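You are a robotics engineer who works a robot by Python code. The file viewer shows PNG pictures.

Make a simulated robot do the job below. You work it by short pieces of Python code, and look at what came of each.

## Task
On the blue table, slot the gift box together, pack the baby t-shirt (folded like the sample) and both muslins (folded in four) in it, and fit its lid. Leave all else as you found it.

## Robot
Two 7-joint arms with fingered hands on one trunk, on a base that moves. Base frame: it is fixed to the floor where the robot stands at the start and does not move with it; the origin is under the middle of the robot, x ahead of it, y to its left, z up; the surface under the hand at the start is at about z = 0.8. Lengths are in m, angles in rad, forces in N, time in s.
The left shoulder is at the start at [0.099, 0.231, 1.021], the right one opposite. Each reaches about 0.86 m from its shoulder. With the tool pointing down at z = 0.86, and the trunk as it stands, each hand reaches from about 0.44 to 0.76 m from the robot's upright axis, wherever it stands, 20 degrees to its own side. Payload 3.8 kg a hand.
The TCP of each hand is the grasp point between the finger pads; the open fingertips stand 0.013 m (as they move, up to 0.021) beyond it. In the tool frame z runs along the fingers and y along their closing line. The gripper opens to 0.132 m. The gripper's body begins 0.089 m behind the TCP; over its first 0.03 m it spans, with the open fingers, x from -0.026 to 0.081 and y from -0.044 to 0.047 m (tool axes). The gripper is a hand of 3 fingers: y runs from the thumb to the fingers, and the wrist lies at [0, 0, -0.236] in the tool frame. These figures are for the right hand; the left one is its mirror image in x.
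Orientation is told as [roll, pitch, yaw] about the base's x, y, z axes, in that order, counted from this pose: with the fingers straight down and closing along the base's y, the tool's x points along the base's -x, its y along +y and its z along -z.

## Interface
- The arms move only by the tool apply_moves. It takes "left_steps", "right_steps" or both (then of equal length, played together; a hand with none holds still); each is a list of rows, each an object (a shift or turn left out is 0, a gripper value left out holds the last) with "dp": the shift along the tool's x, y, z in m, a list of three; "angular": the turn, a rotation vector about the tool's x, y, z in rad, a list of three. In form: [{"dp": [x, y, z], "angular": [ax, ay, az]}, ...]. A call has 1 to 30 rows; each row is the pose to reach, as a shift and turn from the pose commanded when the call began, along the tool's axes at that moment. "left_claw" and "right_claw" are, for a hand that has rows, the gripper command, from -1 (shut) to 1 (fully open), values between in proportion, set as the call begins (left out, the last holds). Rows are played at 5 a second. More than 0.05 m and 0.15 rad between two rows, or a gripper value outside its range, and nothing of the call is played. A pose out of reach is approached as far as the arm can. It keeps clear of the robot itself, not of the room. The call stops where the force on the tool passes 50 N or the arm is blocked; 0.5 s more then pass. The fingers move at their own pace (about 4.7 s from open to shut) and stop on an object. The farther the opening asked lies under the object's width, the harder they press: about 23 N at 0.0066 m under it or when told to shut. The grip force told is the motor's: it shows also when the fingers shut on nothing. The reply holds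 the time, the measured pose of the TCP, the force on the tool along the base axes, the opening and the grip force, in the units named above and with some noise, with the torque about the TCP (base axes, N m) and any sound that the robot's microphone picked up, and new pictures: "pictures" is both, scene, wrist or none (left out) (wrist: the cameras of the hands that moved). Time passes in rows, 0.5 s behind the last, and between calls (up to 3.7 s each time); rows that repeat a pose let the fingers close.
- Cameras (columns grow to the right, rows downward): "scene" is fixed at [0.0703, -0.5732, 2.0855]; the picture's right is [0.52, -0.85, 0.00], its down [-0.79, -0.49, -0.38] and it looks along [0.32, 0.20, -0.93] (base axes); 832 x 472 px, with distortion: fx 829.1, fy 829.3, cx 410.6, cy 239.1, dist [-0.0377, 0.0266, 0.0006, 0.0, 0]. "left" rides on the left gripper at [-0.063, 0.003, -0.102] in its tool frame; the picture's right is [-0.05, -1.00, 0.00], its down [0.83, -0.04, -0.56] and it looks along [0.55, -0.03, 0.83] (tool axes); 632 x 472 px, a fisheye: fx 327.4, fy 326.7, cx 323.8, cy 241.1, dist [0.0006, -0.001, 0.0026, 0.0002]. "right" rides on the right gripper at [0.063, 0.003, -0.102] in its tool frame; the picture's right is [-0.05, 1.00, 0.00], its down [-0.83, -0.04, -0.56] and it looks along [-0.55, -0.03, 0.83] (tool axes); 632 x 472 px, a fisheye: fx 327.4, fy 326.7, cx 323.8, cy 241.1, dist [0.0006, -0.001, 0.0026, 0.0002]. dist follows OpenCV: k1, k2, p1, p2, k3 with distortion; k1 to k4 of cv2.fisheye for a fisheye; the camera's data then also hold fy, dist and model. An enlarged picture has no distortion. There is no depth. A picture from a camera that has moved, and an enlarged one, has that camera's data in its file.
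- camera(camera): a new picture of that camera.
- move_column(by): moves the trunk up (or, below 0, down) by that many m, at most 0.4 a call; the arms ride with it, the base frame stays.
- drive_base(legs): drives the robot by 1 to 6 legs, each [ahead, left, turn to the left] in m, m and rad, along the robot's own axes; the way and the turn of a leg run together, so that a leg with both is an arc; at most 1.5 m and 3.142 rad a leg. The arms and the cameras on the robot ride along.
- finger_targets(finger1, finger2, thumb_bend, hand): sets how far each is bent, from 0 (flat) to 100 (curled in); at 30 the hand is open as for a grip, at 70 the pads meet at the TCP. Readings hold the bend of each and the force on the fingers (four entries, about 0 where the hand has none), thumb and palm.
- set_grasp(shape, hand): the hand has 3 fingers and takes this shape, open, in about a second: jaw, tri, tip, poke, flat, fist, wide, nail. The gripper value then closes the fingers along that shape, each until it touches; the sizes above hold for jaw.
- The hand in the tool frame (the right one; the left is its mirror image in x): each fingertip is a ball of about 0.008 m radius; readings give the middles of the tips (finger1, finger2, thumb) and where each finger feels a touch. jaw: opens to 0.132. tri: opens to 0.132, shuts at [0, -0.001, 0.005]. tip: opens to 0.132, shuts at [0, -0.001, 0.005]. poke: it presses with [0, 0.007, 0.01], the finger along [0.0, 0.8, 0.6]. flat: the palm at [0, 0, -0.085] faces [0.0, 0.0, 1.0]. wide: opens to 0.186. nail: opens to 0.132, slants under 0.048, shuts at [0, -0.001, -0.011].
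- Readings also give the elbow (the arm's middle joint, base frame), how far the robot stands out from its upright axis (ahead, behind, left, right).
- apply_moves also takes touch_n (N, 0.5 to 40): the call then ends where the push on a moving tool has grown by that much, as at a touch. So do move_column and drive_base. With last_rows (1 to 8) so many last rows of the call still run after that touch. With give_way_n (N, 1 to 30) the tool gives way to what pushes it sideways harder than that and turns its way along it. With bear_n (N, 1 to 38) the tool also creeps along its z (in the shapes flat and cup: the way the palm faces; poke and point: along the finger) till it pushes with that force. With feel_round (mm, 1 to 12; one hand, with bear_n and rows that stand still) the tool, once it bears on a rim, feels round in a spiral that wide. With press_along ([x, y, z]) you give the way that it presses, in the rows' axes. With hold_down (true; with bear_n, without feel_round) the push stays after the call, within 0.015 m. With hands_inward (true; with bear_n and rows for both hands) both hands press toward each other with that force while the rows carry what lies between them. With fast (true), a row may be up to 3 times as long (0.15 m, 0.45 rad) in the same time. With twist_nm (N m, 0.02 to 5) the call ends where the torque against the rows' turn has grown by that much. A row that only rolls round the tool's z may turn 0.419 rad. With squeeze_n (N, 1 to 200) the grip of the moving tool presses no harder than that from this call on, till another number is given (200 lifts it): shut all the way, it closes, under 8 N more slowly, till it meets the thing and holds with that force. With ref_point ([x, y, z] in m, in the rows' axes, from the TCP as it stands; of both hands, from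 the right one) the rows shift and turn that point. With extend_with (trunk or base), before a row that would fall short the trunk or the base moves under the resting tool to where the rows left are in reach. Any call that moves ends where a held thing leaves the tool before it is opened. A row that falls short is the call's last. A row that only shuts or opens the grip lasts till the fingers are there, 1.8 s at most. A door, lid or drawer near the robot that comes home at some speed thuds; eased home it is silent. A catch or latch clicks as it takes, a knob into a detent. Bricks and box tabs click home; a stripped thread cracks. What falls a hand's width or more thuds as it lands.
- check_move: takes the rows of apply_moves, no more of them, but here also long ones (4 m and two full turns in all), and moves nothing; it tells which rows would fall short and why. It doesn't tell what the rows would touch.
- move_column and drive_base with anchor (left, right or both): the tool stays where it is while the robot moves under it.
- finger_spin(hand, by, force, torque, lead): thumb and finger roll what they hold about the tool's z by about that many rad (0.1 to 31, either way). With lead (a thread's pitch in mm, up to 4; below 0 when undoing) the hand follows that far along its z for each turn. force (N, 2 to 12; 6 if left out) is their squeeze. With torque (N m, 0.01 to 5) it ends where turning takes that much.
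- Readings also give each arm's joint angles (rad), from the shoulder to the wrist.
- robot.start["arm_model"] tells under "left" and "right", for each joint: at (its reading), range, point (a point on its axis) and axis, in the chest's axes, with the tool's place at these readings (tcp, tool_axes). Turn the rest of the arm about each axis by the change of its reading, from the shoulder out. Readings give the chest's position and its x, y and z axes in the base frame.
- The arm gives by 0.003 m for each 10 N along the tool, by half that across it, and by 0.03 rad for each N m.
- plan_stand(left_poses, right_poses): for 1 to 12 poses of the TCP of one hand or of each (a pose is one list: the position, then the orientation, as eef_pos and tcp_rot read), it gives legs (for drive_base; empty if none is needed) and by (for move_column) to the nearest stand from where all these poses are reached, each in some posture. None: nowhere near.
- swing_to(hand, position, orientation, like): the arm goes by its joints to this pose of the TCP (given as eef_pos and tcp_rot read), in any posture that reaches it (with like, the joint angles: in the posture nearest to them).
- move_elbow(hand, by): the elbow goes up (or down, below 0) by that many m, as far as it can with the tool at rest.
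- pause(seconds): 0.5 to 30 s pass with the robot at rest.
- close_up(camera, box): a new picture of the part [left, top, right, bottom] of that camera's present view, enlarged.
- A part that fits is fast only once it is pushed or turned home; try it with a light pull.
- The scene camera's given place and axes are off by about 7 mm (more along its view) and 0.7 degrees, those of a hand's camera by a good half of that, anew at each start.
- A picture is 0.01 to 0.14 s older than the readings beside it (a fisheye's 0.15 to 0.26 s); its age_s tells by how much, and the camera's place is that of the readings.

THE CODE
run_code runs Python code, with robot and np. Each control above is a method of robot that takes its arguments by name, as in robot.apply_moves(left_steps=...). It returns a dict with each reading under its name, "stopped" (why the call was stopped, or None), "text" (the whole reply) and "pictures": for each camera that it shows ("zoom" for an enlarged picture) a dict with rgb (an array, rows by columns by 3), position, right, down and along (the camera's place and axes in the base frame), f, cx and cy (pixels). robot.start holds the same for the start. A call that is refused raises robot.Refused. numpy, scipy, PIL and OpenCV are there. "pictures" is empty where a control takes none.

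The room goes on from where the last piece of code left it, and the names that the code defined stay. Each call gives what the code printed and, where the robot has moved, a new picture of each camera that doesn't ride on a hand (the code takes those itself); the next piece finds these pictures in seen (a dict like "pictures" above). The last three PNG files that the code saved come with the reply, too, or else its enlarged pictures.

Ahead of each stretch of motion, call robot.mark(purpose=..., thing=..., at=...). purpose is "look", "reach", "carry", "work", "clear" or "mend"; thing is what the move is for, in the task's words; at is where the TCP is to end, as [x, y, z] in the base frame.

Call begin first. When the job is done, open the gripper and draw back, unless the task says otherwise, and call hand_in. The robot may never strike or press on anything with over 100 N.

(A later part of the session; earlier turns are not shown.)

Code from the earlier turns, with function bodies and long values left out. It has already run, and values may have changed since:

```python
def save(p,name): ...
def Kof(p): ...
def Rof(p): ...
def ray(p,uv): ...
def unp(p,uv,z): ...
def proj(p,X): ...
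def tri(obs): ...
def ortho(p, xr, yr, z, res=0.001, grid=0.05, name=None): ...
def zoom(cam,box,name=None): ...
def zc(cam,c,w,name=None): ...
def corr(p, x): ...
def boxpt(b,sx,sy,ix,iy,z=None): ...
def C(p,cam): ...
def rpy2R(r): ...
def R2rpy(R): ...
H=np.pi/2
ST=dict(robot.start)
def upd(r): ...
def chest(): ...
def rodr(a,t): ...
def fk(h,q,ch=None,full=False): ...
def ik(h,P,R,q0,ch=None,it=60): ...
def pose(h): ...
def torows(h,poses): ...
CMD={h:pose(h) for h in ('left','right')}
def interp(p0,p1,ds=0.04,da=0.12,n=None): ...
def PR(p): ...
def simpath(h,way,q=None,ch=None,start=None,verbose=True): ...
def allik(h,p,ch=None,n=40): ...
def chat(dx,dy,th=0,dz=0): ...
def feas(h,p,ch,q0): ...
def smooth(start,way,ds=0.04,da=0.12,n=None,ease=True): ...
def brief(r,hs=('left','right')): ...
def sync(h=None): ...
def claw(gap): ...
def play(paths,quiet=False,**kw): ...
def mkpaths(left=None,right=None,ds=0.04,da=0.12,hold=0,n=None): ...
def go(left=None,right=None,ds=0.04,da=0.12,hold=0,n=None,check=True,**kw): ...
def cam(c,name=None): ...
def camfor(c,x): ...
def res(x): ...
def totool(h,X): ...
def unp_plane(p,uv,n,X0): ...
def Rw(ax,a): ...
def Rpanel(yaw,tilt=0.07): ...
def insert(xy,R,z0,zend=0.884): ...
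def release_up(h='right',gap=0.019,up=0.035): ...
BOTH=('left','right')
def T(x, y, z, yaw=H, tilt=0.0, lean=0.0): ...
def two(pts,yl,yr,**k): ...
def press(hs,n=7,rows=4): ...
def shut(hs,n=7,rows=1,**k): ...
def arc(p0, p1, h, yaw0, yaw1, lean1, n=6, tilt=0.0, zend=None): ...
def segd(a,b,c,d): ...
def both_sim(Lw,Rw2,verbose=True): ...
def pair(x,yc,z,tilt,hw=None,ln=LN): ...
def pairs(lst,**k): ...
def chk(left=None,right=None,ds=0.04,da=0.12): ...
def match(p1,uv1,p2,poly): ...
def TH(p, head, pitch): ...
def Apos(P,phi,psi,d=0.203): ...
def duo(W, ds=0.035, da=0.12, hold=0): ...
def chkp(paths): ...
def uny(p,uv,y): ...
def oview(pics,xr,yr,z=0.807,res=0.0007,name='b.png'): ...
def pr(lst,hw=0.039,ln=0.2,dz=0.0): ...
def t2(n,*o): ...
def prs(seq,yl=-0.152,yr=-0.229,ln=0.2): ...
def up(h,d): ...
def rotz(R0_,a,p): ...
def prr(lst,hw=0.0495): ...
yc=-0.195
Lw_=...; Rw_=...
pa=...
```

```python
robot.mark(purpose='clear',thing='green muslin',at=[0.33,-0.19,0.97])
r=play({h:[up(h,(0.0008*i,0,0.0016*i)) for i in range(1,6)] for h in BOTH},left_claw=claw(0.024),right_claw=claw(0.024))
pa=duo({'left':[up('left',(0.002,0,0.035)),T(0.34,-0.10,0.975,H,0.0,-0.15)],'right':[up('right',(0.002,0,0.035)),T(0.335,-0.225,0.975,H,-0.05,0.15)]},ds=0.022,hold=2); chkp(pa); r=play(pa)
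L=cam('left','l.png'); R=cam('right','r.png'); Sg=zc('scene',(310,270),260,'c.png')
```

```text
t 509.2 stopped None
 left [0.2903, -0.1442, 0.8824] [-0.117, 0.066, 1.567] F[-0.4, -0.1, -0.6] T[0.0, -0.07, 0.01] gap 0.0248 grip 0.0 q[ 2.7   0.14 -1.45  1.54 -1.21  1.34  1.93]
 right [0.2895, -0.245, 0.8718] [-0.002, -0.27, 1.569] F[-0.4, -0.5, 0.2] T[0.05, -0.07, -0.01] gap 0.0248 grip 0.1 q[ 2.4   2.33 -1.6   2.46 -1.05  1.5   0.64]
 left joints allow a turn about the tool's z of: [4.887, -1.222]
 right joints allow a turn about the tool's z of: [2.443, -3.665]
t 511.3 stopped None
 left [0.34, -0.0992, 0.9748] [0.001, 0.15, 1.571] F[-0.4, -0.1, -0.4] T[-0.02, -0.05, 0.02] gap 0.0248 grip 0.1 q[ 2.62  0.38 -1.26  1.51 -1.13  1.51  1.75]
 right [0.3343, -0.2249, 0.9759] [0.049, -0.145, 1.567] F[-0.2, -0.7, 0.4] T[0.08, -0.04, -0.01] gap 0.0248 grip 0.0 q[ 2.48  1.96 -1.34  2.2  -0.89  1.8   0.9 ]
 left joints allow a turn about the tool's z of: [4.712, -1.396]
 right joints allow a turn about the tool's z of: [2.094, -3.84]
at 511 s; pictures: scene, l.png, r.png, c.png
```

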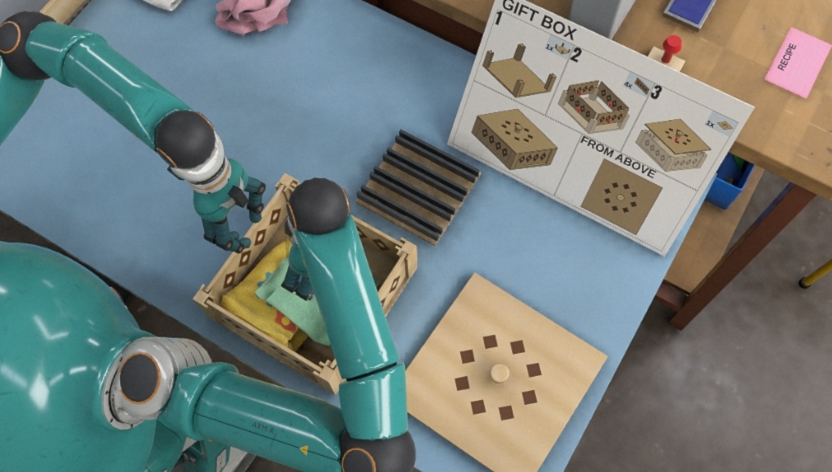

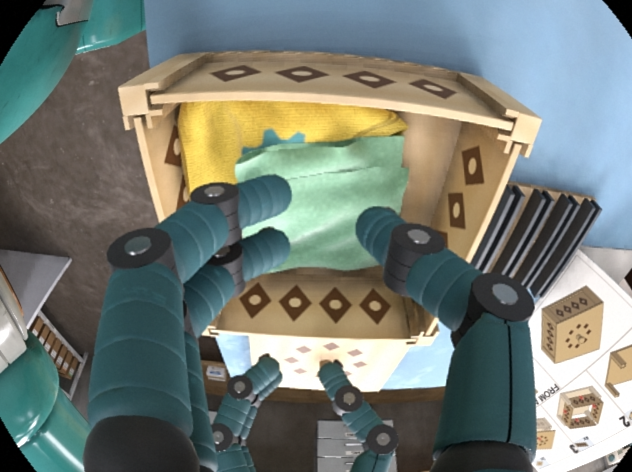

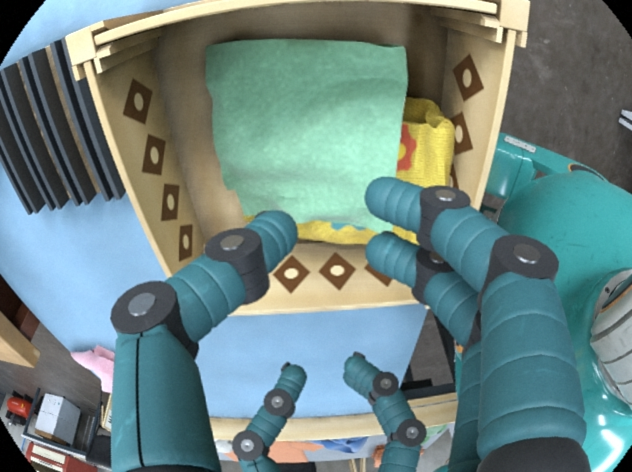

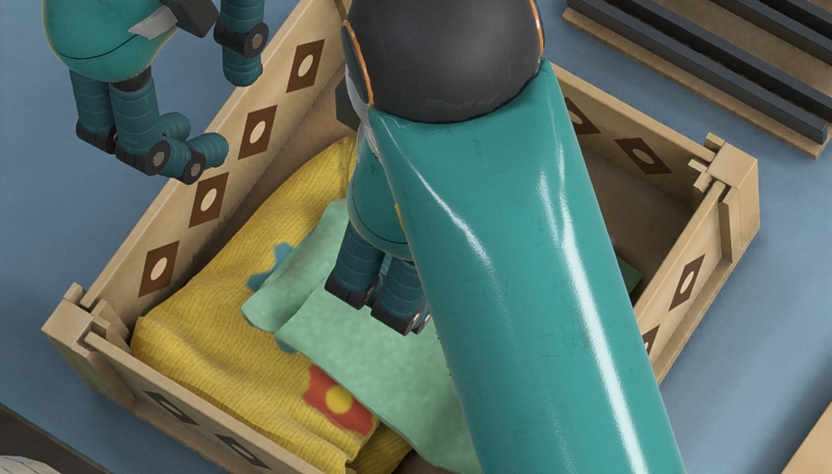

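```python
Sg=zc('scene',(255,30),120,'c.png'); cS=C(Sg,'scene')
print(robot.plan_stand(left_poses=[[0.76,0.17,0.815,0,0,0.6]])['text'])
print(robot.plan_stand(right_poses=[[0.76,0.17,0.815,0,0,2.4]])['text'])
print(ST['chest position'],ST['chest axes'],ST['stands out'],ST['robot x, y, heading'])
```

```text
legs: [[0.075, 0.0, 0.0], [0.0, 0.0, -1.047]]
by: 0.1
legs: [[0.075, 0.0, 0.0], [0.0, 0.0, 1.047]]
by: 0.1
[0.048, 0.0856, 1.006] [[0.8457, 0.0042, -0.5336], [-0.005, 1.0, -0.0001], [0.5336, 0.0028, 0.8458]] [0.44, 0.29, 0.3, 0.61] [-0.0085, 0.0884, -0.002]
at 511 s; pictures: scene, c.png
```

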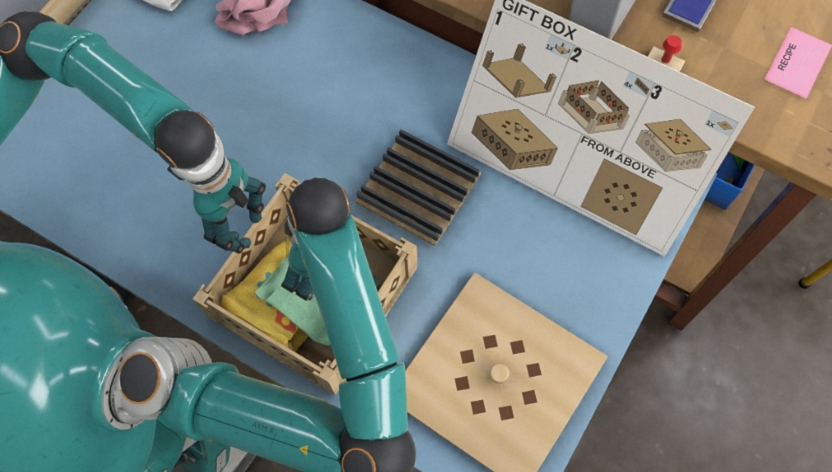

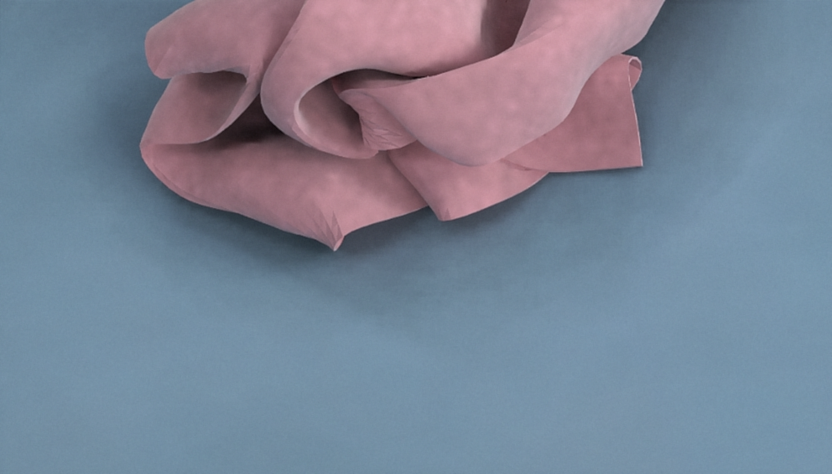

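```python
robot.mark(purpose='reach',thing='pink muslin',at=[0.75,0.22,0.85])
sync()
Lw_=[T(0.48,0.05,1.0,1.3,0.15,-0.1),T(0.63,0.17,0.98,0.7,0.3,-0.05),T(0.715,0.205,0.935,0.2,0.4,0.0)]
Rw_=[T(0.38,-0.18,0.99,H,0.05,0.3),T(0.45,-0.10,1.0,H,0.15,0.6),T(0.50,-0.04,0.99,H,0.25,0.85)]
both_sim(Lw_,Rw_)
pa=duo({'left':Lw_,'right':Rw_},ds=0.04,hold=2); chkp(pa); r=play(pa,left_claw=claw(0.04),right_claw=claw(0.035))
L=zc('left',(330,150),330,'a.png'); R=cam('right','r.png')
```

```text
L [0.48 0.05 1.  ] [1.58 1.59 1.14] 0.000 R [ 0.38 -0.18  0.99] [2.13 1.61 0.9 ] 0.000 gap 0.284
L [0.63 0.17 0.98] [1.35 1.53 0.11] 0.000 R [ 0.45 -0.1   1.  ] [2.05 1.22 0.89] 0.000 gap 0.368
L [0.715 0.205 0.935] [ 1.11  1.4  -0.58] 0.000 R [ 0.5  -0.04  0.99] [2.05 0.82 0.86] 0.000 gap 0.363
every row is in reach
t 514.9 stopped None
 left [0.7153, 0.2047, 0.9346] [-0.082, -0.386, 0.216] F[-0.1, -0.2, -0.4] T[0.03, -0.06, 0.02] gap 0.0403 grip 0.0 q[ 2.31  0.83 -1.36  1.09 -1.65  1.46 -0.59]
 right [0.5002, -0.0396, 0.9899] [-0.251, -0.853, 1.573] F[-0.1, -0.8, 0.5] T[-0.01, 0.01, 0.03] gap 0.0356 grip 0.1 q[ 2.32  1.68 -1.45  2.05 -0.84  0.83  0.86]
 left joints allow a turn about the tool's z of: [2.269, -3.491]
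 right joints allow a turn about the tool's z of: [2.269, -4.014]
at 515 s; pictures: scene, a.png, r.png
```

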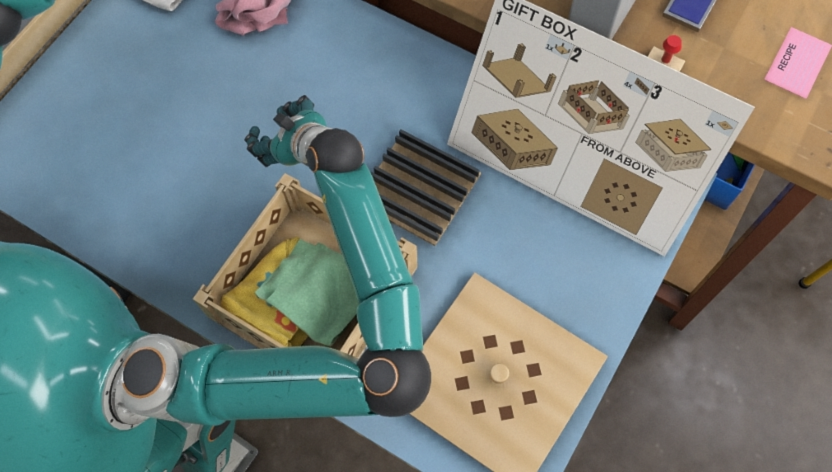

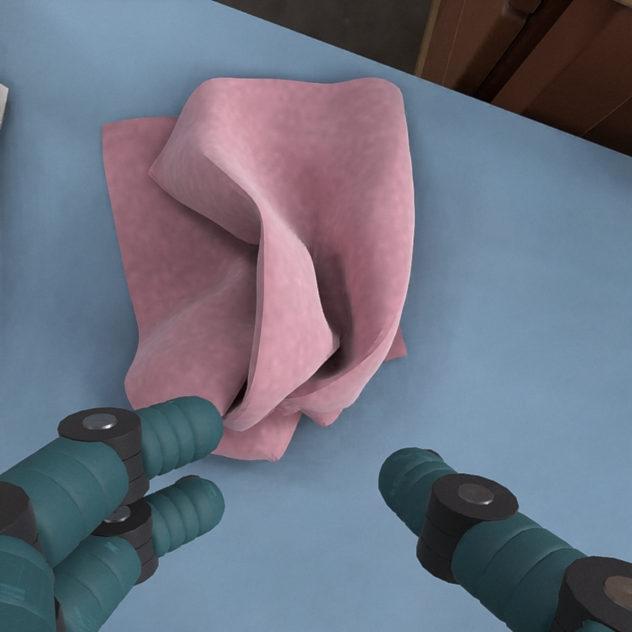

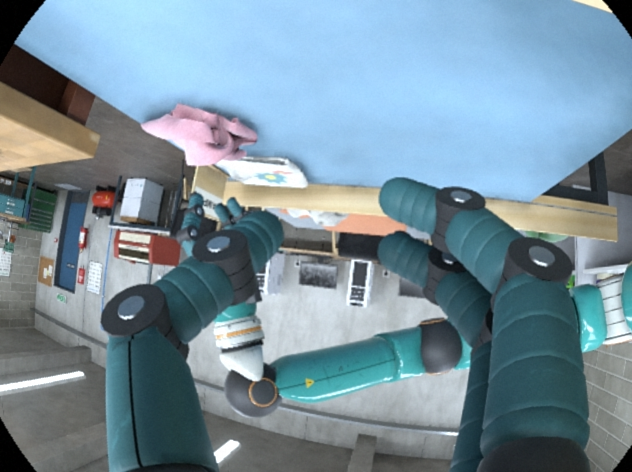

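```python
Rz=zc('right',(200,135),130,'b.png'); cR=C(Rz,'right'); cL=C(L,'left')
t2('corner',(cL,(408,356)),(cS,(642,166)))
t2('tip a',(cL,(325,426)),(cS,(443,220)))
t2('tip b',(cL,(276,460)),(cS,(335,250)))
t2('loop',(cL,(235,428)),(cS,(268,95)))
L2=zc('left',(320,165),200,'a.png')
for z in (0.84,0.86): print(z,np.round(unp(cL,[(262,220),(260,300),(252,380),(340,342),(408,280),(360,398)],z),3).tolist())
```

```text
corner [0.768 0.149 0.807] [0.0015 0.0015]
tip a [0.724 0.183 0.812] [0.002 0.002]
tip b [0.702 0.204 0.81 ] [0.0021 0.0021]
loop [0.715 0.227 0.847] [0.0018 0.0018]
0.84 [[0.801, 0.232, 0.84], [0.771, 0.227, 0.84], [0.738, 0.223, 0.84], [0.763, 0.189, 0.84], [0.795, 0.167, 0.84], [0.742, 0.175, 0.84]]
0.86 [[0.794, 0.231, 0.86], [0.767, 0.226, 0.86], [0.737, 0.223, 0.86], [0.76, 0.192, 0.86], [0.789, 0.172, 0.86], [0.741, 0.179, 0.86]]
at 515 s; pictures: b.png, a.png
```

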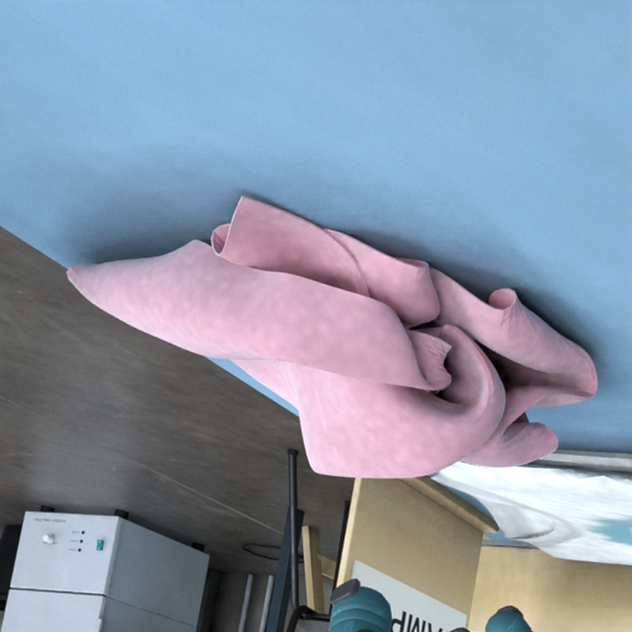

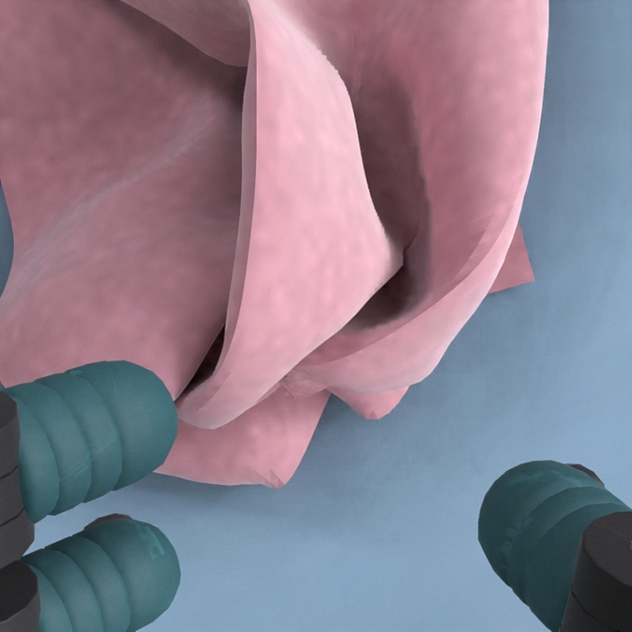

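```python
cL2=C(L2,'left')
t2('peak?',(cL2,(403,258)),(cR,(315,475)))
t2('peak2?',(cL2,(255,30)),(cR,(315,475)))
crest=[(255,0),(255,150),(240,280),(225,360),(205,415)]
for uv in [(315,475),(380,477),(430,475),(480,445),(503,410)]: print(uv,match(cR,uv,cL2,crest))
rs=[(270,0),(340,80),(360,170),(385,240),(403,258),(350,320),(290,370),(215,428)]
for uv in [(315,475),(380,477),(430,475),(300,400),(460,405)]: print('r',uv,match(cR,uv,cL2,rs))
wall=[(548,0),(535,150),(515,215),(440,290),(360,350),(300,370)]
for uv in [(210,357),(300,367),(380,383),(430,390)]: print('w',uv,match(cR,uv,cL2,wall))
```

```text
peak? [0.759 0.194 0.883] [0.0035 0.0035]
peak2? [0.791 0.229 0.87 ] [0.0017 0.0017]
(315, 475) (array([0.7945, 0.2312, 0.869 ]), 9.759808417574806e-05, array([255.,   0.]))
(380, 477) (array([0.7608, 0.2247, 0.8711]), 0.00010290013606543199, array([249.3103, 199.3103]))
(430, 475) (array([0.739 , 0.2232, 0.8701]), 0.00010424415732215444, array([232.7586, 318.6207]))
(480, 445) (array([0.721 , 0.2244, 0.8574]), 4.3525906340260764e-05, array([207.7586, 407.4138]))
(503, 410) (array([0.7169, 0.2258, 0.8425]), 0.0017534302009974754, array([205., 415.]))
r (315, 475) (array([0.7773, 0.2104, 0.8765]), 9.189284614572199e-07, array([348.9655, 120.3448]))
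r (380, 477) (array([0.7436, 0.2021, 0.8793]), 0.00011063174963753569, array([350., 320.]))
r (430, 475) (array([0.7308, 0.2117, 0.8743]), 1.2948670092496943e-06, array([282.2414, 376.    ]))
r (300, 400) (array([0.7994, 0.2219, 0.8428]), 4.092078672703288e-06, array([301.3793,  35.8621]))
r (460, 405) (array([0.7253, 0.2147, 0.8464]), 9.858452416449031e-05, array([256.3793, 396.    ]))
w (210, 357) (array([0.7935, 0.1704, 0.8509]), 5.360078827997013e-05, array([537.2414, 124.1379]))
w (300, 367) (array([0.7634, 0.1773, 0.8507]), 0.00015582764795401264, array([468.4483, 261.5517]))
w (380, 383) (array([0.743 , 0.1928, 0.8487]), 4.710289576263172e-05, array([373.7931, 339.6552]))
w (430, 390) (array([0.733 , 0.2066, 0.8446]), 1.263997078025251e-05, array([300., 370.]))
at 515 s; pictures: none, as the robot has not moved
```

```python
pa=duo({'left':[T(0.737,0.212,0.895,0.1,0.4,0.0),T(0.745,0.213,0.864,0.08,0.4,0.0)]},ds=0.018); chkp(pa); r=play(pa,left_claw=claw(0.046),quiet=True)
r=play({'left':[CMD['left']]*7},left_claw=-1)
L0=cam('left','l.png')
robot.mark(purpose='carry',thing='pink muslin (lift it to let a corner hang)',at=[0.55,0.2,1.17])
pa=duo({'left':[T(0.735,0.21,0.93,0.1,0.4,0.0),T(0.66,0.2,1.07,0.3,0.42,-0.1),T(0.56,0.19,1.17,0.5,0.42,-0.25)]},ds=0.03,hold=4); chkp(pa); r=play(pa)
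L=cam('left','a.png'); R=cam('right','r.png')
```

```text
t 520.5 stopped None
 left [0.7455, 0.2121, 0.8639] [-0.037, -0.396, 0.084] F[-0.2, 0.0, -0.3] T[-0.01, -0.07, 0.0] gap 0.0000 grip 23.2 q[ 2.2   0.77 -1.39  0.99 -1.69  1.33 -0.77]
 left joints allow a turn about the tool's z of: [2.094, -3.84]
t 524.0 stopped None
 left [0.56, 0.1896, 1.1703] [-0.431, -0.228, 0.602] F[0.1, -0.3, -0.9] T[0.02, -0.06, 0.01] gap 0.0000 grip 23.4 q[ 2.65  1.05 -1.14  1.34 -1.35  1.76 -0.03]
 left joints allow a turn about the tool's z of: [2.967, -3.142]
at 525 s; pictures: scene, l.png, a.png, r.png
```

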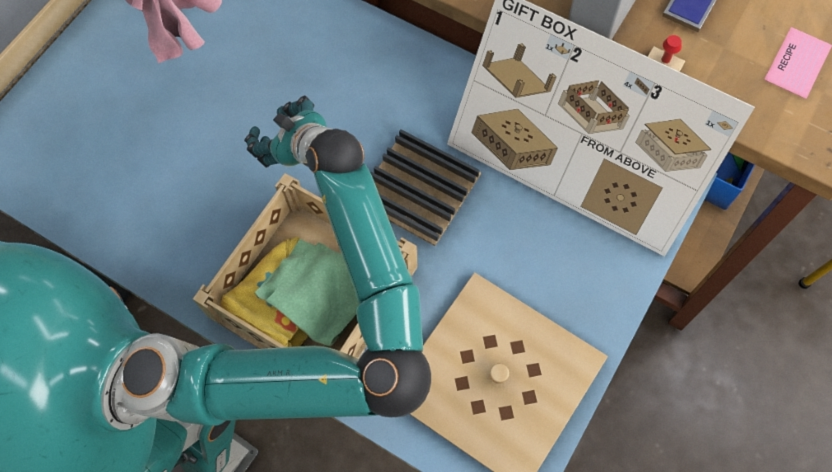

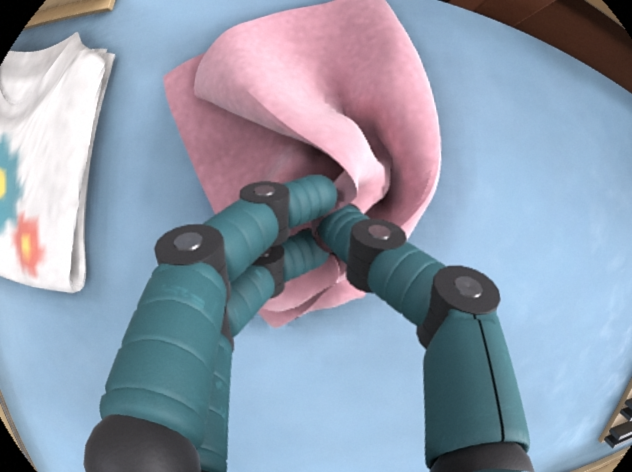

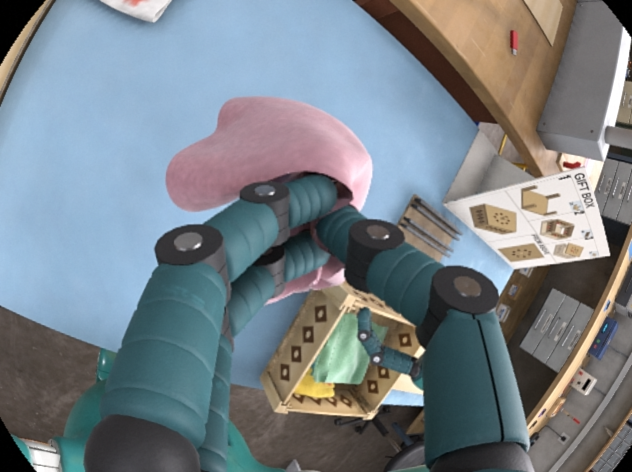

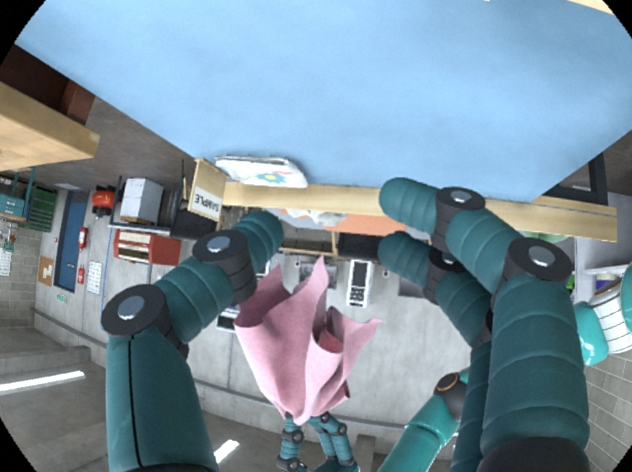

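```python
Rz=zc('right',(308,335),200,'b.png'); Sg=zc('scene',(170,40),130,'c.png')
```

```text
at 526 s; pictures: b.png, c.png
```

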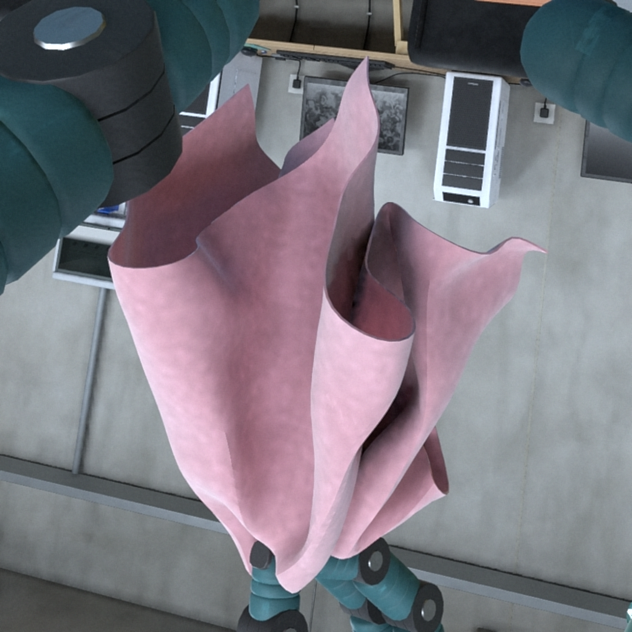

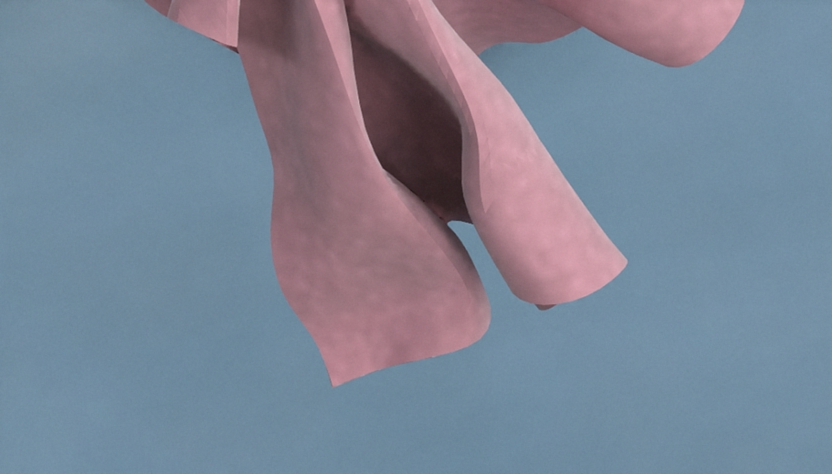

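```python
cR=C(Rz,'right'); cS=C(Sg,'scene'); Pp=pose('left')[0]
K1=t2('K1',(cR,(547,252)),(cS,(333,387))); K2=t2('K2',(cR,(367,57)),(cS,(545,309))); print(np.linalg.norm(K1-Pp),np.linalg.norm(K2-Pp))
for uv in [(380,369),(430,358),(480,340),(490,315)]: print('K1 edge a',uv,match(cS,uv,cR,[(547,252),(515,237),(487,253),(440,238),(392,203)]))
for uv in [(320,350),(285,295),(272,240),(272,165),(243,60)]: print('K1 edge b',uv,match(cS,uv,cR,[(547,252),(525,255),(517,290),(480,335),(440,410),(400,480)]))
for uv in [(520,298),(570,302),(627,263)]: print('tube',uv,match(cS,uv,cR,[(412,320),(405,340),(370,338),(328,295)]))
for z in (0.96,0.98,1.0): print(z,np.round(unp(cR,[(248,85)],z),3))
```

```text
K1 [0.479 0.151 1.043] [0.0009 0.0009]
K2 [0.547 0.157 0.986] [0.001 0.001]
0.15621523528634862 0.18798372428858434
K1 edge a (380, 369) (array([0.4889, 0.1463, 1.0394]), 1.7987278489455694e-05, array([518.3103, 238.5517]))
K1 edge a (430, 358) (array([0.4961, 0.1352, 1.043 ]), 1.3152646339038848e-05, array([491.8276, 250.2414]))
K1 edge a (480, 340) (array([0.507 , 0.1287, 1.0416]), 6.527131155661648e-05, array([454.5862, 242.6552]))
K1 edge a (490, 315) (array([0.5148, 0.1322, 1.0399]), 0.00010109016038623365, array([431.7241, 231.9655]))
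K1 edge b (320, 350) (array([0.4839, 0.1586, 1.0449]), 5.93732777925675e-05, array([534.1034, 253.7586]))
K1 edge b (285, 295) (array([0.4882, 0.1687, 1.0548]), 2.8406038330216695e-05, array([519.7586, 277.931 ]))
K1 edge b (272, 240) (array([0.494 , 0.172 , 1.0677]), 0.00013195119579603997, array([499.1379, 311.7241]))
K1 edge b (272, 165) (array([0.5034, 0.1725, 1.0852]), 0.0001484520620153475, array([467.5862, 358.2759]))
K1 edge b (243, 60) (array([0.5132, 0.1788, 1.1094]), 8.109128511531043e-05, array([434.4828, 419.6552]))
tube (520, 298) (array([0.5138, 0.1134, 1.063 ]), 0.0013080798697941082, array([412., 320.]))
tube (570, 302) (array([0.5159, 0.1001, 1.0664]), 3.673122244192131e-06, array([398.9655, 339.6552]))
tube (627, 263) (array([0.535 , 0.0994, 1.0594]), 4.092702301663326e-05, array([335.2414, 302.4138]))
0.96 [[1.24  1.876 0.96 ]]
0.98 [[0.921 1.029 0.98 ]]
1.0 [[0.601 0.183 1.   ]]
at 526 s; pictures: none, as the robot has not moved
```

```python
def THR(p,head,pitch):
    return (np.array(p,float),Rw('z',head-H)@T(0,0,0,H,0,(H-pitch))[1])
robot.mark(purpose='reach',thing='pink muslin (lowest corner)',at=[0.549,0.153,1.043])
sync(); hd=np.radians(82)
Lw_=[up('left',(0,0,0.025)),up('left',(0,0,0.04))]
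Rw_=[THR((0.525,0.04,1.025),np.radians(80),np.radians(18)),THR((0.541,0.10,1.042),hd,np.radians(0))]
both_sim(Lw_,Rw_+[]); simpath('right',Rw_)
pa=duo({'left':Lw_,'right':Rw_},ds=0.025,hold=3); chkp(pa); r=play(pa)
Rz=zc('right',(320,230),240,'b.png'); Sg=zc('scene',(170,40),130,'c.png')
```

```text
L [0.56  0.19  1.195] [ 1.24  1.8  -0.08] 0.000 R [0.525 0.04  1.025] [1.94 0.57 0.55] 0.000 gap 0.350
L [0.56 0.19 1.21] [ 1.17  1.83 -0.11] 0.000 R [0.541 0.1   1.042] [1.88 0.41 0.15] 0.000 gap 0.333
every row is in reach
[0.525 0.04  1.025] [ 2.15  1.51 -1.38  1.94 -0.37  0.57  0.55] err 0.0000 max 0.0000 elbow [ 0.28 -0.4   1.09]
[0.541 0.1   1.042] [ 1.84  1.29 -1.1   1.88 -0.07  0.41  0.15] err 0.0000 max 0.0000 elbow [ 0.33 -0.37  1.02]
t 528.1 stopped None
 left [0.5603, 0.1897, 1.2095] [-0.431, -0.23, 0.602] F[0.2, -0.2, -0.7] T[0.0, -0.03, 0.01] gap 0.0000 grip 23.3 q[ 2.72  0.98 -1.14  1.17 -1.35  1.83 -0.1 ]
 right [0.5413, 0.1004, 1.0424] [0.969, -1.571, 0.464] F[0.1, -0.6, 0.3] T[-0.06, 0.0, 0.04] gap 0.0356 grip 0.2 q[ 1.8   1.27 -1.04  1.87 -0.16  0.42  0.23]
 left joints allow a turn about the tool's z of: [2.793, -3.142]
 right joints allow a turn about the tool's z of: [3.84, -4.014]
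at 529 s; pictures: scene, b.png, c.png
```

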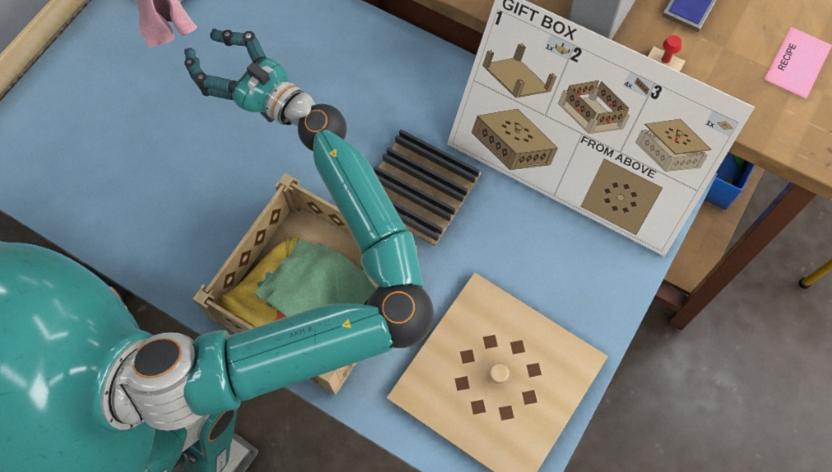

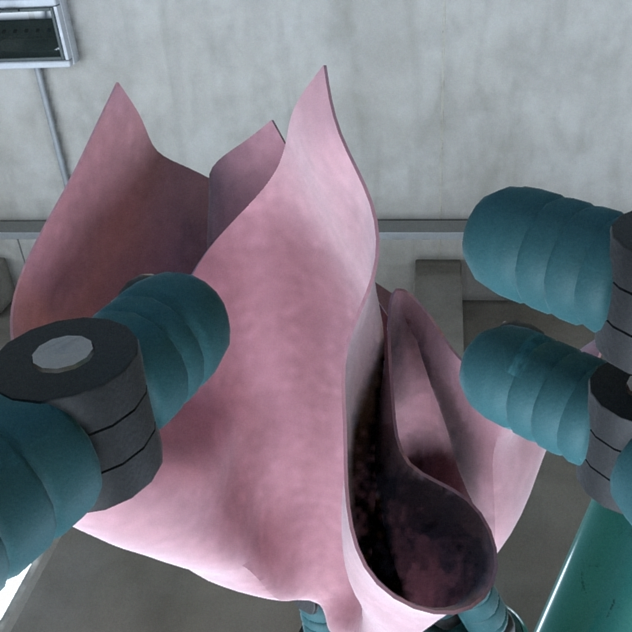

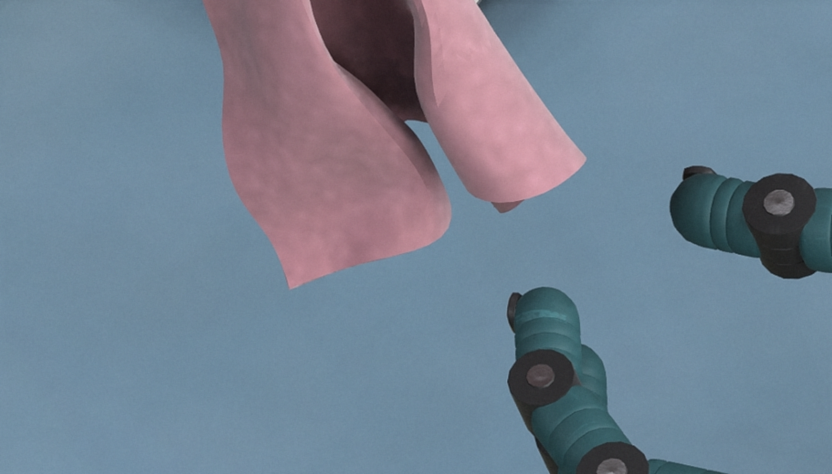

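```python
cR1=dict(cR); cR1['position']=np.array(cR['position'])+np.array([0,0,0.0395]); cR2=C(Rz,'right'); cS=C(Sg,'scene')
K2=t2('K2',(cR2,(325,65)),(cS,(501,213))); t2('K2',(cR2,(325,65)),(cR1,(367,57)))
e1=[(367,57),(370,90),(378,125),(365,160),(340,210),(328,270)]; e2=[(367,57),(345,92),(335,120),(318,150),(280,177),(230,210),(198,240)]
for uv in [(332,110),(352,160),(376,220),(372,280),(345,360)]: print('e1',uv,match(cR2,uv,cR1,e1)[:2])
for uv in [(300,105),(284,150),(260,195),(225,232),(195,270)]: print('e2',uv,match(cR2,uv,cR1,e2)[:2])
t2('K3',(cR2,(117,82)),(cR1,(248,85))); t2('K4',(cR2,(273,121)),(cR1,(333,119)))
```

```text
K2 [0.55  0.161 1.021] [0.0011 0.0011]
K2 [0.552 0.172 1.024] [0.0003 0.0003]
e1 (332, 110) (array([0.5624, 0.2447, 1.0562]), 2.1656731446672695e-05)
e1 (352, 160) (array([0.5503, 0.1929, 1.0531]), 4.0935730732703697e-05)
e1 (376, 220) (array([0.5372, 0.1155, 1.0341]), 4.518849994309569e-07)
e1 (372, 280) (array([0.5408, 0.1416, 1.0593]), 8.174273739347914e-06)
e1 (345, 360) (array([0.5469, 0.1393, 1.0776]), 5.70628947738557e-07)
e2 (300, 105) (array([0.5606, 0.1825, 1.0358]), 6.09432479328179e-05)
e2 (284, 150) (array([0.5678, 0.1937, 1.0506]), 2.3774320310003974e-05)
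e2 (260, 195) (array([0.5761, 0.1966, 1.0641]), 2.344296883105708e-06)
e2 (225, 232) (array([0.5866, 0.1941, 1.074 ]), 5.6668128366251954e-05)
e2 (195, 270) (array([0.5942, 0.1865, 1.0818]), 0.0001128602794193587)
K3 [0.615 0.215 1.038] [0.0022 0.0022]
K4 [0.573 0.212 1.049] [0.0006 0.0006]
at 529 s; pictures: none, as the robot has not moved
```

```python
hd=np.radians(72)
pa=duo({'right':[THR((0.542,0.135,1.041),hd,0),THR((0.549,0.157,1.041),hd,0)]},ds=0.015,hold=1); chkp(pa); r=play(pa,right_claw=claw(0.03),quiet=True)
R0=zc('right',(320,210),240,'a.png')
r=play({'right':[CMD['right']]*6},right_claw=-1)
R=zc('right',(320,210),240,'b.png')
```

```text
t 534.5 stopped None
 right [0.5493, 0.1574, 1.0407] [-0.476, -1.566, 1.733] F[-0.3, -0.8, 0.3] T[-0.06, 0.0, 0.01] gap 0.0000 grip 23.0 q[ 1.99  1.19 -1.25  1.98 -0.22  0.    0.31]
 right joints allow a turn about the tool's z of: [5.76, -5.934]
at 535 s; pictures: scene, a.png, b.png
```

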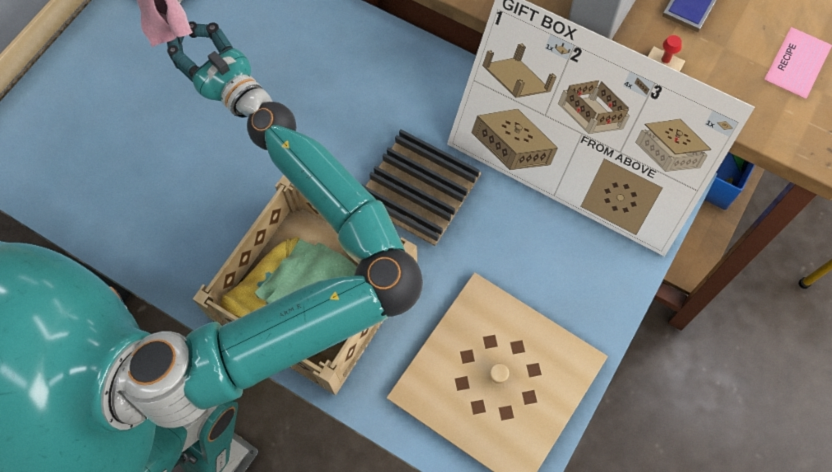

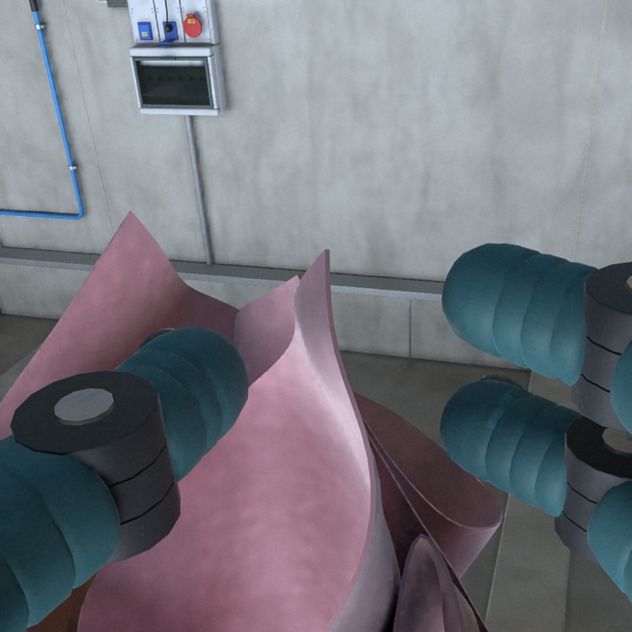

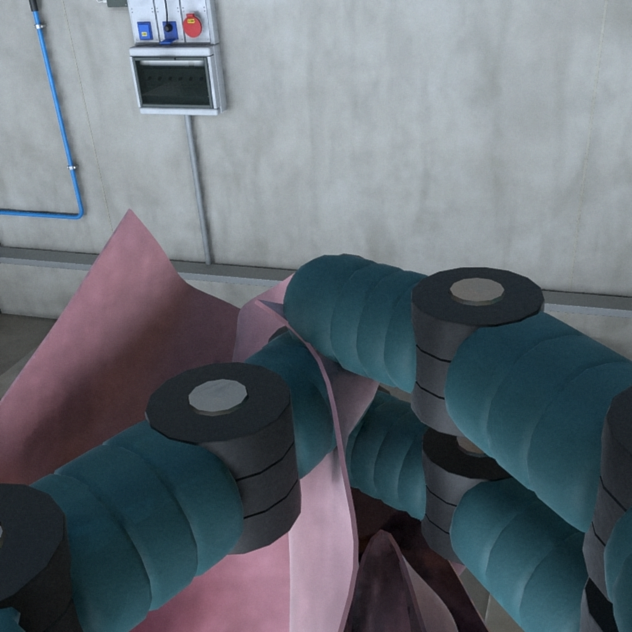

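```python
robot.mark(purpose='work',thing='pink muslin (hang it by a corner)',at=[0.49,0.07,1.21])
sync()
Rw_=[THR((0.53,0.11,1.085),np.radians(72),np.radians(14)),THR((0.51,0.085,1.145),np.radians(72),np.radians(32)),THR((0.495,0.075,1.195),np.radians(72),np.radians(48))]
Lw_=[T(0.555,0.205,1.195,0.7,0.38,-0.35),T(0.545,0.225,1.165,0.95,0.32,-0.5),T(0.535,0.22,1.135,1.2,0.25,-0.68)]
both_sim(Lw_,Rw_)
pa=duo({'left':Lw_,'right':Rw_},ds=0.025); print(chkp(pa),np.round([np.linalg.norm(a[0]-b[0]) for a,b in zip(pa['left'],pa['right'])],3)); r=play(pa)
r=play({'left':[CMD['left']]*5},left_claw=claw(0.034),quiet=True)
pa=duo({'left':[T(0.535,0.27,1.13,1.35,0.2,-0.85),T(0.515,0.31,1.05,H,0.12,-1.05),T(0.50,0.30,0.985,H,0.1,-1.15)],'right':[THR((0.494,0.074,1.20),np.radians(72),np.radians(52)),THR((0.492,0.072,1.21),np.radians(72),np.radians(56)),THR((0.49,0.07,1.215),np.radians(72),np.radians(60))]},ds=0.03,hold=4); chkp(pa); r=play(pa)
L=cam('left','l.png'); R=cam('right','r.png')
```

```text
L [0.555 0.205 1.195] [1.26 1.78 0.13] 0.000 R [0.53  0.11  1.085] [1.99 0.22 0.59] 0.000 gap 0.280
L [0.545 0.225 1.165] [1.41 1.66 0.41] 0.000 R [0.51  0.085 1.145] [1.79 0.73 1.17] 0.000 gap 0.273
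L [0.535 0.22  1.135] [1.54 1.48 0.66] 0.000 R [0.495 0.075 1.195] [1.47 1.24 1.33] 0.000 gap 0.278
every row is in reach
9 [0.162 0.154 0.147 0.143 0.143 0.146 0.15  0.156 0.162]
t 536.8 stopped None
 left [0.5347, 0.22, 1.1352] [-0.494, 0.543, 1.148] F[0.3, -0.3, -0.7] T[-0.03, 0.0, -0.02] gap 0.0000 grip 22.8 q[ 2.39  1.35 -1.03  1.54 -0.99  1.47  0.65]
 right [0.4948, 0.074, 1.1946] [0.009, -0.738, 1.248] F[0.0, -0.8, 0.1] T[0.08, 0.0, 0.04] gap 0.0000 grip 23.5 q[ 2.96  1.16 -1.66  1.47 -0.66  1.23  1.32]
 left joints allow a turn about the tool's z of: [3.665, -2.443]
 right joints allow a turn about the tool's z of: [1.571, -4.538]
t 541.6 stopped None
 left [0.5003, 0.3002, 0.9856] [-0.112, 1.15, 1.56] F[0.2, -0.4, -0.3] T[-0.04, 0.01, -0.01] gap 0.0360 grip 0.1 q[ 1.71  1.78 -1.05  1.78 -0.27  1.06  0.22]
 right [0.4903, 0.0695, 1.215] [0.002, -0.527, 1.253] F[-0.2, -0.6, -0.1] T[0.09, -0.04, 0.02] gap 0.0000 grip 23.4 q[ 2.89  0.98 -1.43  1.2  -0.82  1.61  1.38]
 left joints allow a turn about the tool's z of: [3.316, -2.793]
 right joints allow a turn about the tool's z of: [1.571, -4.538]
at 543 s; pictures: scene, l.png, r.png
```

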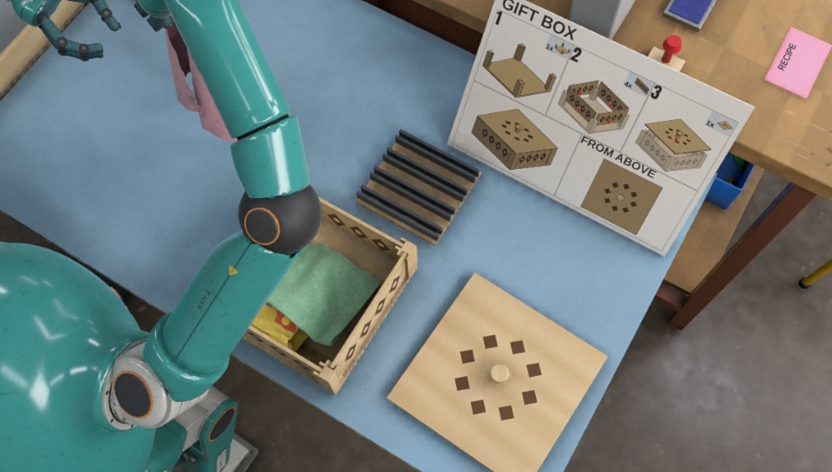

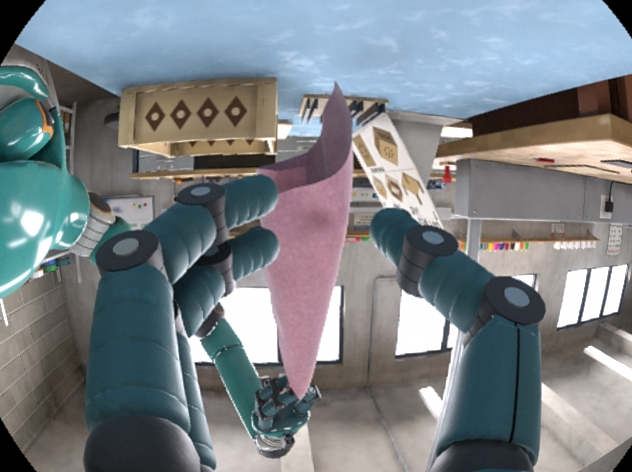

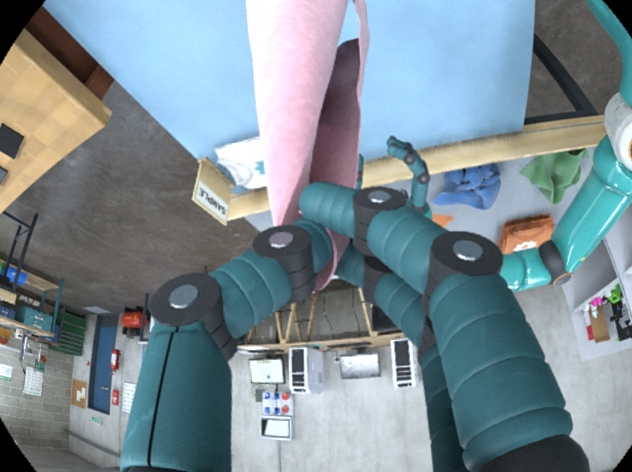

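```python
Lz=zc('left',(305,190),200,'a.png'); Rz=zc('right',(320,115),230,'b.png'); Sg=zc('scene',(205,85),200,'c.png')
```

```text
at 543 s; pictures: a.png, b.png, c.png
```

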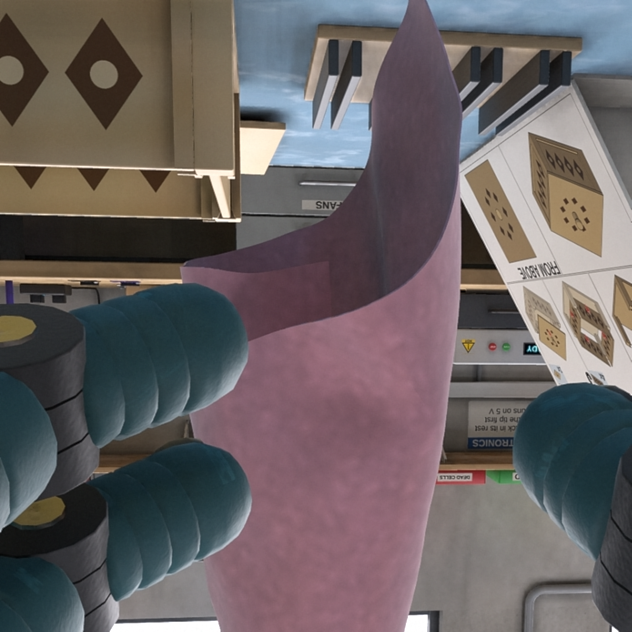

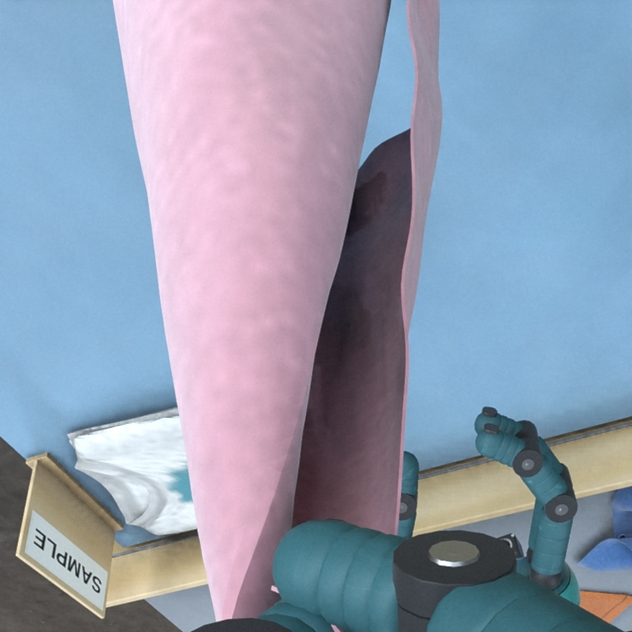

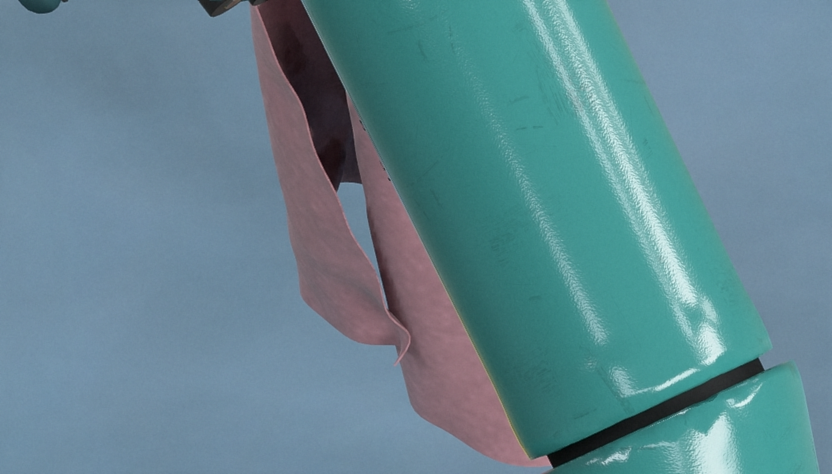

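```python
cL=C(Lz,'left'); cR=C(Rz,'right'); cS=C(Sg,'scene'); Pp=pose('right')[0]
for z in (0.94,0.95,0.96,0.97):
    X=unp(cS,[(395,365),(410,337),(365,343),(303,300)],z); print(z,np.round(X,3).tolist(),np.round(np.linalg.norm(X-Pp,axis=1),3),np.round(proj(cL,X[[0,3]])).tolist())
ed=[(408,0),(418,100),(412,200),(402,300),(407,350),(397,530)]
for uv in [(385,305),(372,262),(338,195),(305,120),(280,50)]: print(uv,match(cS,uv,cR,ed)[:2])
print(unp(cL,[(329,261),(183,265),(250,338),(440,240)],0.955))
t2('tube back',(cS,(350,182)),(cR,(385,143)))
```

```text
0.94 [[0.472, 0.098, 0.94], [0.486, 0.1, 0.94], [0.475, 0.114, 0.94], [0.478, 0.148, 0.94]] [0.277 0.277 0.279 0.286] [[228.0, 221.0], [241.0, 203.0]]
0.95 [[0.469, 0.092, 0.95], [0.482, 0.095, 0.95], [0.471, 0.108, 0.95], [0.475, 0.141, 0.95]] [0.267 0.266 0.269 0.275] [[218.0, 253.0], [230.0, 242.0]]
0.96 [[0.465, 0.086, 0.96], [0.479, 0.089, 0.96], [0.468, 0.102, 0.96], [0.471, 0.135, 0.96]] [0.257 0.256 0.258 0.264] [[209.0, 285.0], [219.0, 279.0]]
0.97 [[0.462, 0.081, 0.97], [0.475, 0.083, 0.97], [0.464, 0.097, 0.97], [0.467, 0.129, 0.97]] [0.247 0.246 0.248 0.253] [[200.0, 314.0], [208.0, 314.0]]
(385, 305) (array([0.4663, 0.0786, 1.0097]), 0.0022273092710250906)
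(372, 262) (array([0.4645, 0.0675, 1.0493]), 6.761569245251267e-05)
(338, 195) (array([0.4671, 0.0724, 1.0853]), 3.619772719551602e-07)
(305, 120) (array([0.4744, 0.0821, 1.1144]), 7.339055925349678e-05)
(280, 50) (array([0.4776, 0.0823, 1.1504]), 0.00020642700796278773)
[[0.5022 0.1451 0.955 ]
 [0.459  0.1122 0.955 ]
 [0.4965 1.1619 0.955 ]
 [0.5197 0.223  0.955 ]]
tube back [0.476 0.076 1.08 ] [0.0005 0.0005]
at 543 s; pictures: none, as the robot has not moved
```

```python
robot.mark(purpose='reach',thing='pink muslin (second corner)',at=[0.6,0.12,0.97])
sync(); R0_=CMD['right'][1]
def rr(a,p,extra=0): return (np.array(p,float),Rw('y',-extra)@Rw('z',a)@R0_)
ok=False
for ang in (-1.45,-1.35,-1.25):
    Rw_=[rr(ang/2,(0.545,0.07,1.215),0.05),rr(ang,(0.60,0.07,1.215),0.1)]
    Lw_=[TH((0.50,0.24,0.985),np.radians(-55),np.radians(23)),TH((0.525,0.15,0.985),np.radians(-22),np.radians(22))]
    pa=duo({'left':Lw_,'right':Rw_},ds=0.03,hold=4)
    try: print(ang,chkp(pa)); ok=True; break
    except Exception as e: print(ang,str(e)[:400])
both_sim(Lw_,Rw_)
if ok:
    r=play(pa,left_claw=claw(0.028)); L=zc('left',(320,210),260,'a.png'); R=cam('right','r.png'); Sg=zc('scene',(245,60),200,'c.png')
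```

```text
-1.45 17
L [0.5   0.24  0.985] [2.3  0.34 1.27] 0.000 R [0.545 0.07  1.215] [1.23 1.58 2.09] 0.000 gap 0.389
L [0.525 0.15  0.985] [2.48 1.59 2.7 ] 0.000 R [0.6   0.07  1.215] [0.89 1.74 2.62] 0.000 gap 0.311
every row is in reach
t 546.7 stopped None
 left [0.5248, 0.1496, 0.9845] [0.009, 1.183, 2.764] F[0.3, 0.0, -0.3] T[-0.02, -0.07, -0.01] gap 0.0287 grip 0.1 q[ 1.68  1.06 -0.67  2.48 -2.5   1.55  2.76]
 right [0.5992, 0.0702, 1.2151] [0.021, -0.625, -0.204] F[-0.2, -0.5, 0.1] T[0.04, 0.02, 0.1] gap 0.0000 grip 23.2 q[ 2.91  0.6  -1.48  0.9  -1.52  1.78  2.62]
 left joints allow a turn about the tool's z of: [6.283, -0.873]
 right joints allow a turn about the tool's z of: [0.349, -5.585]
at 548 s; pictures: scene, a.png, r.png, c.png
```

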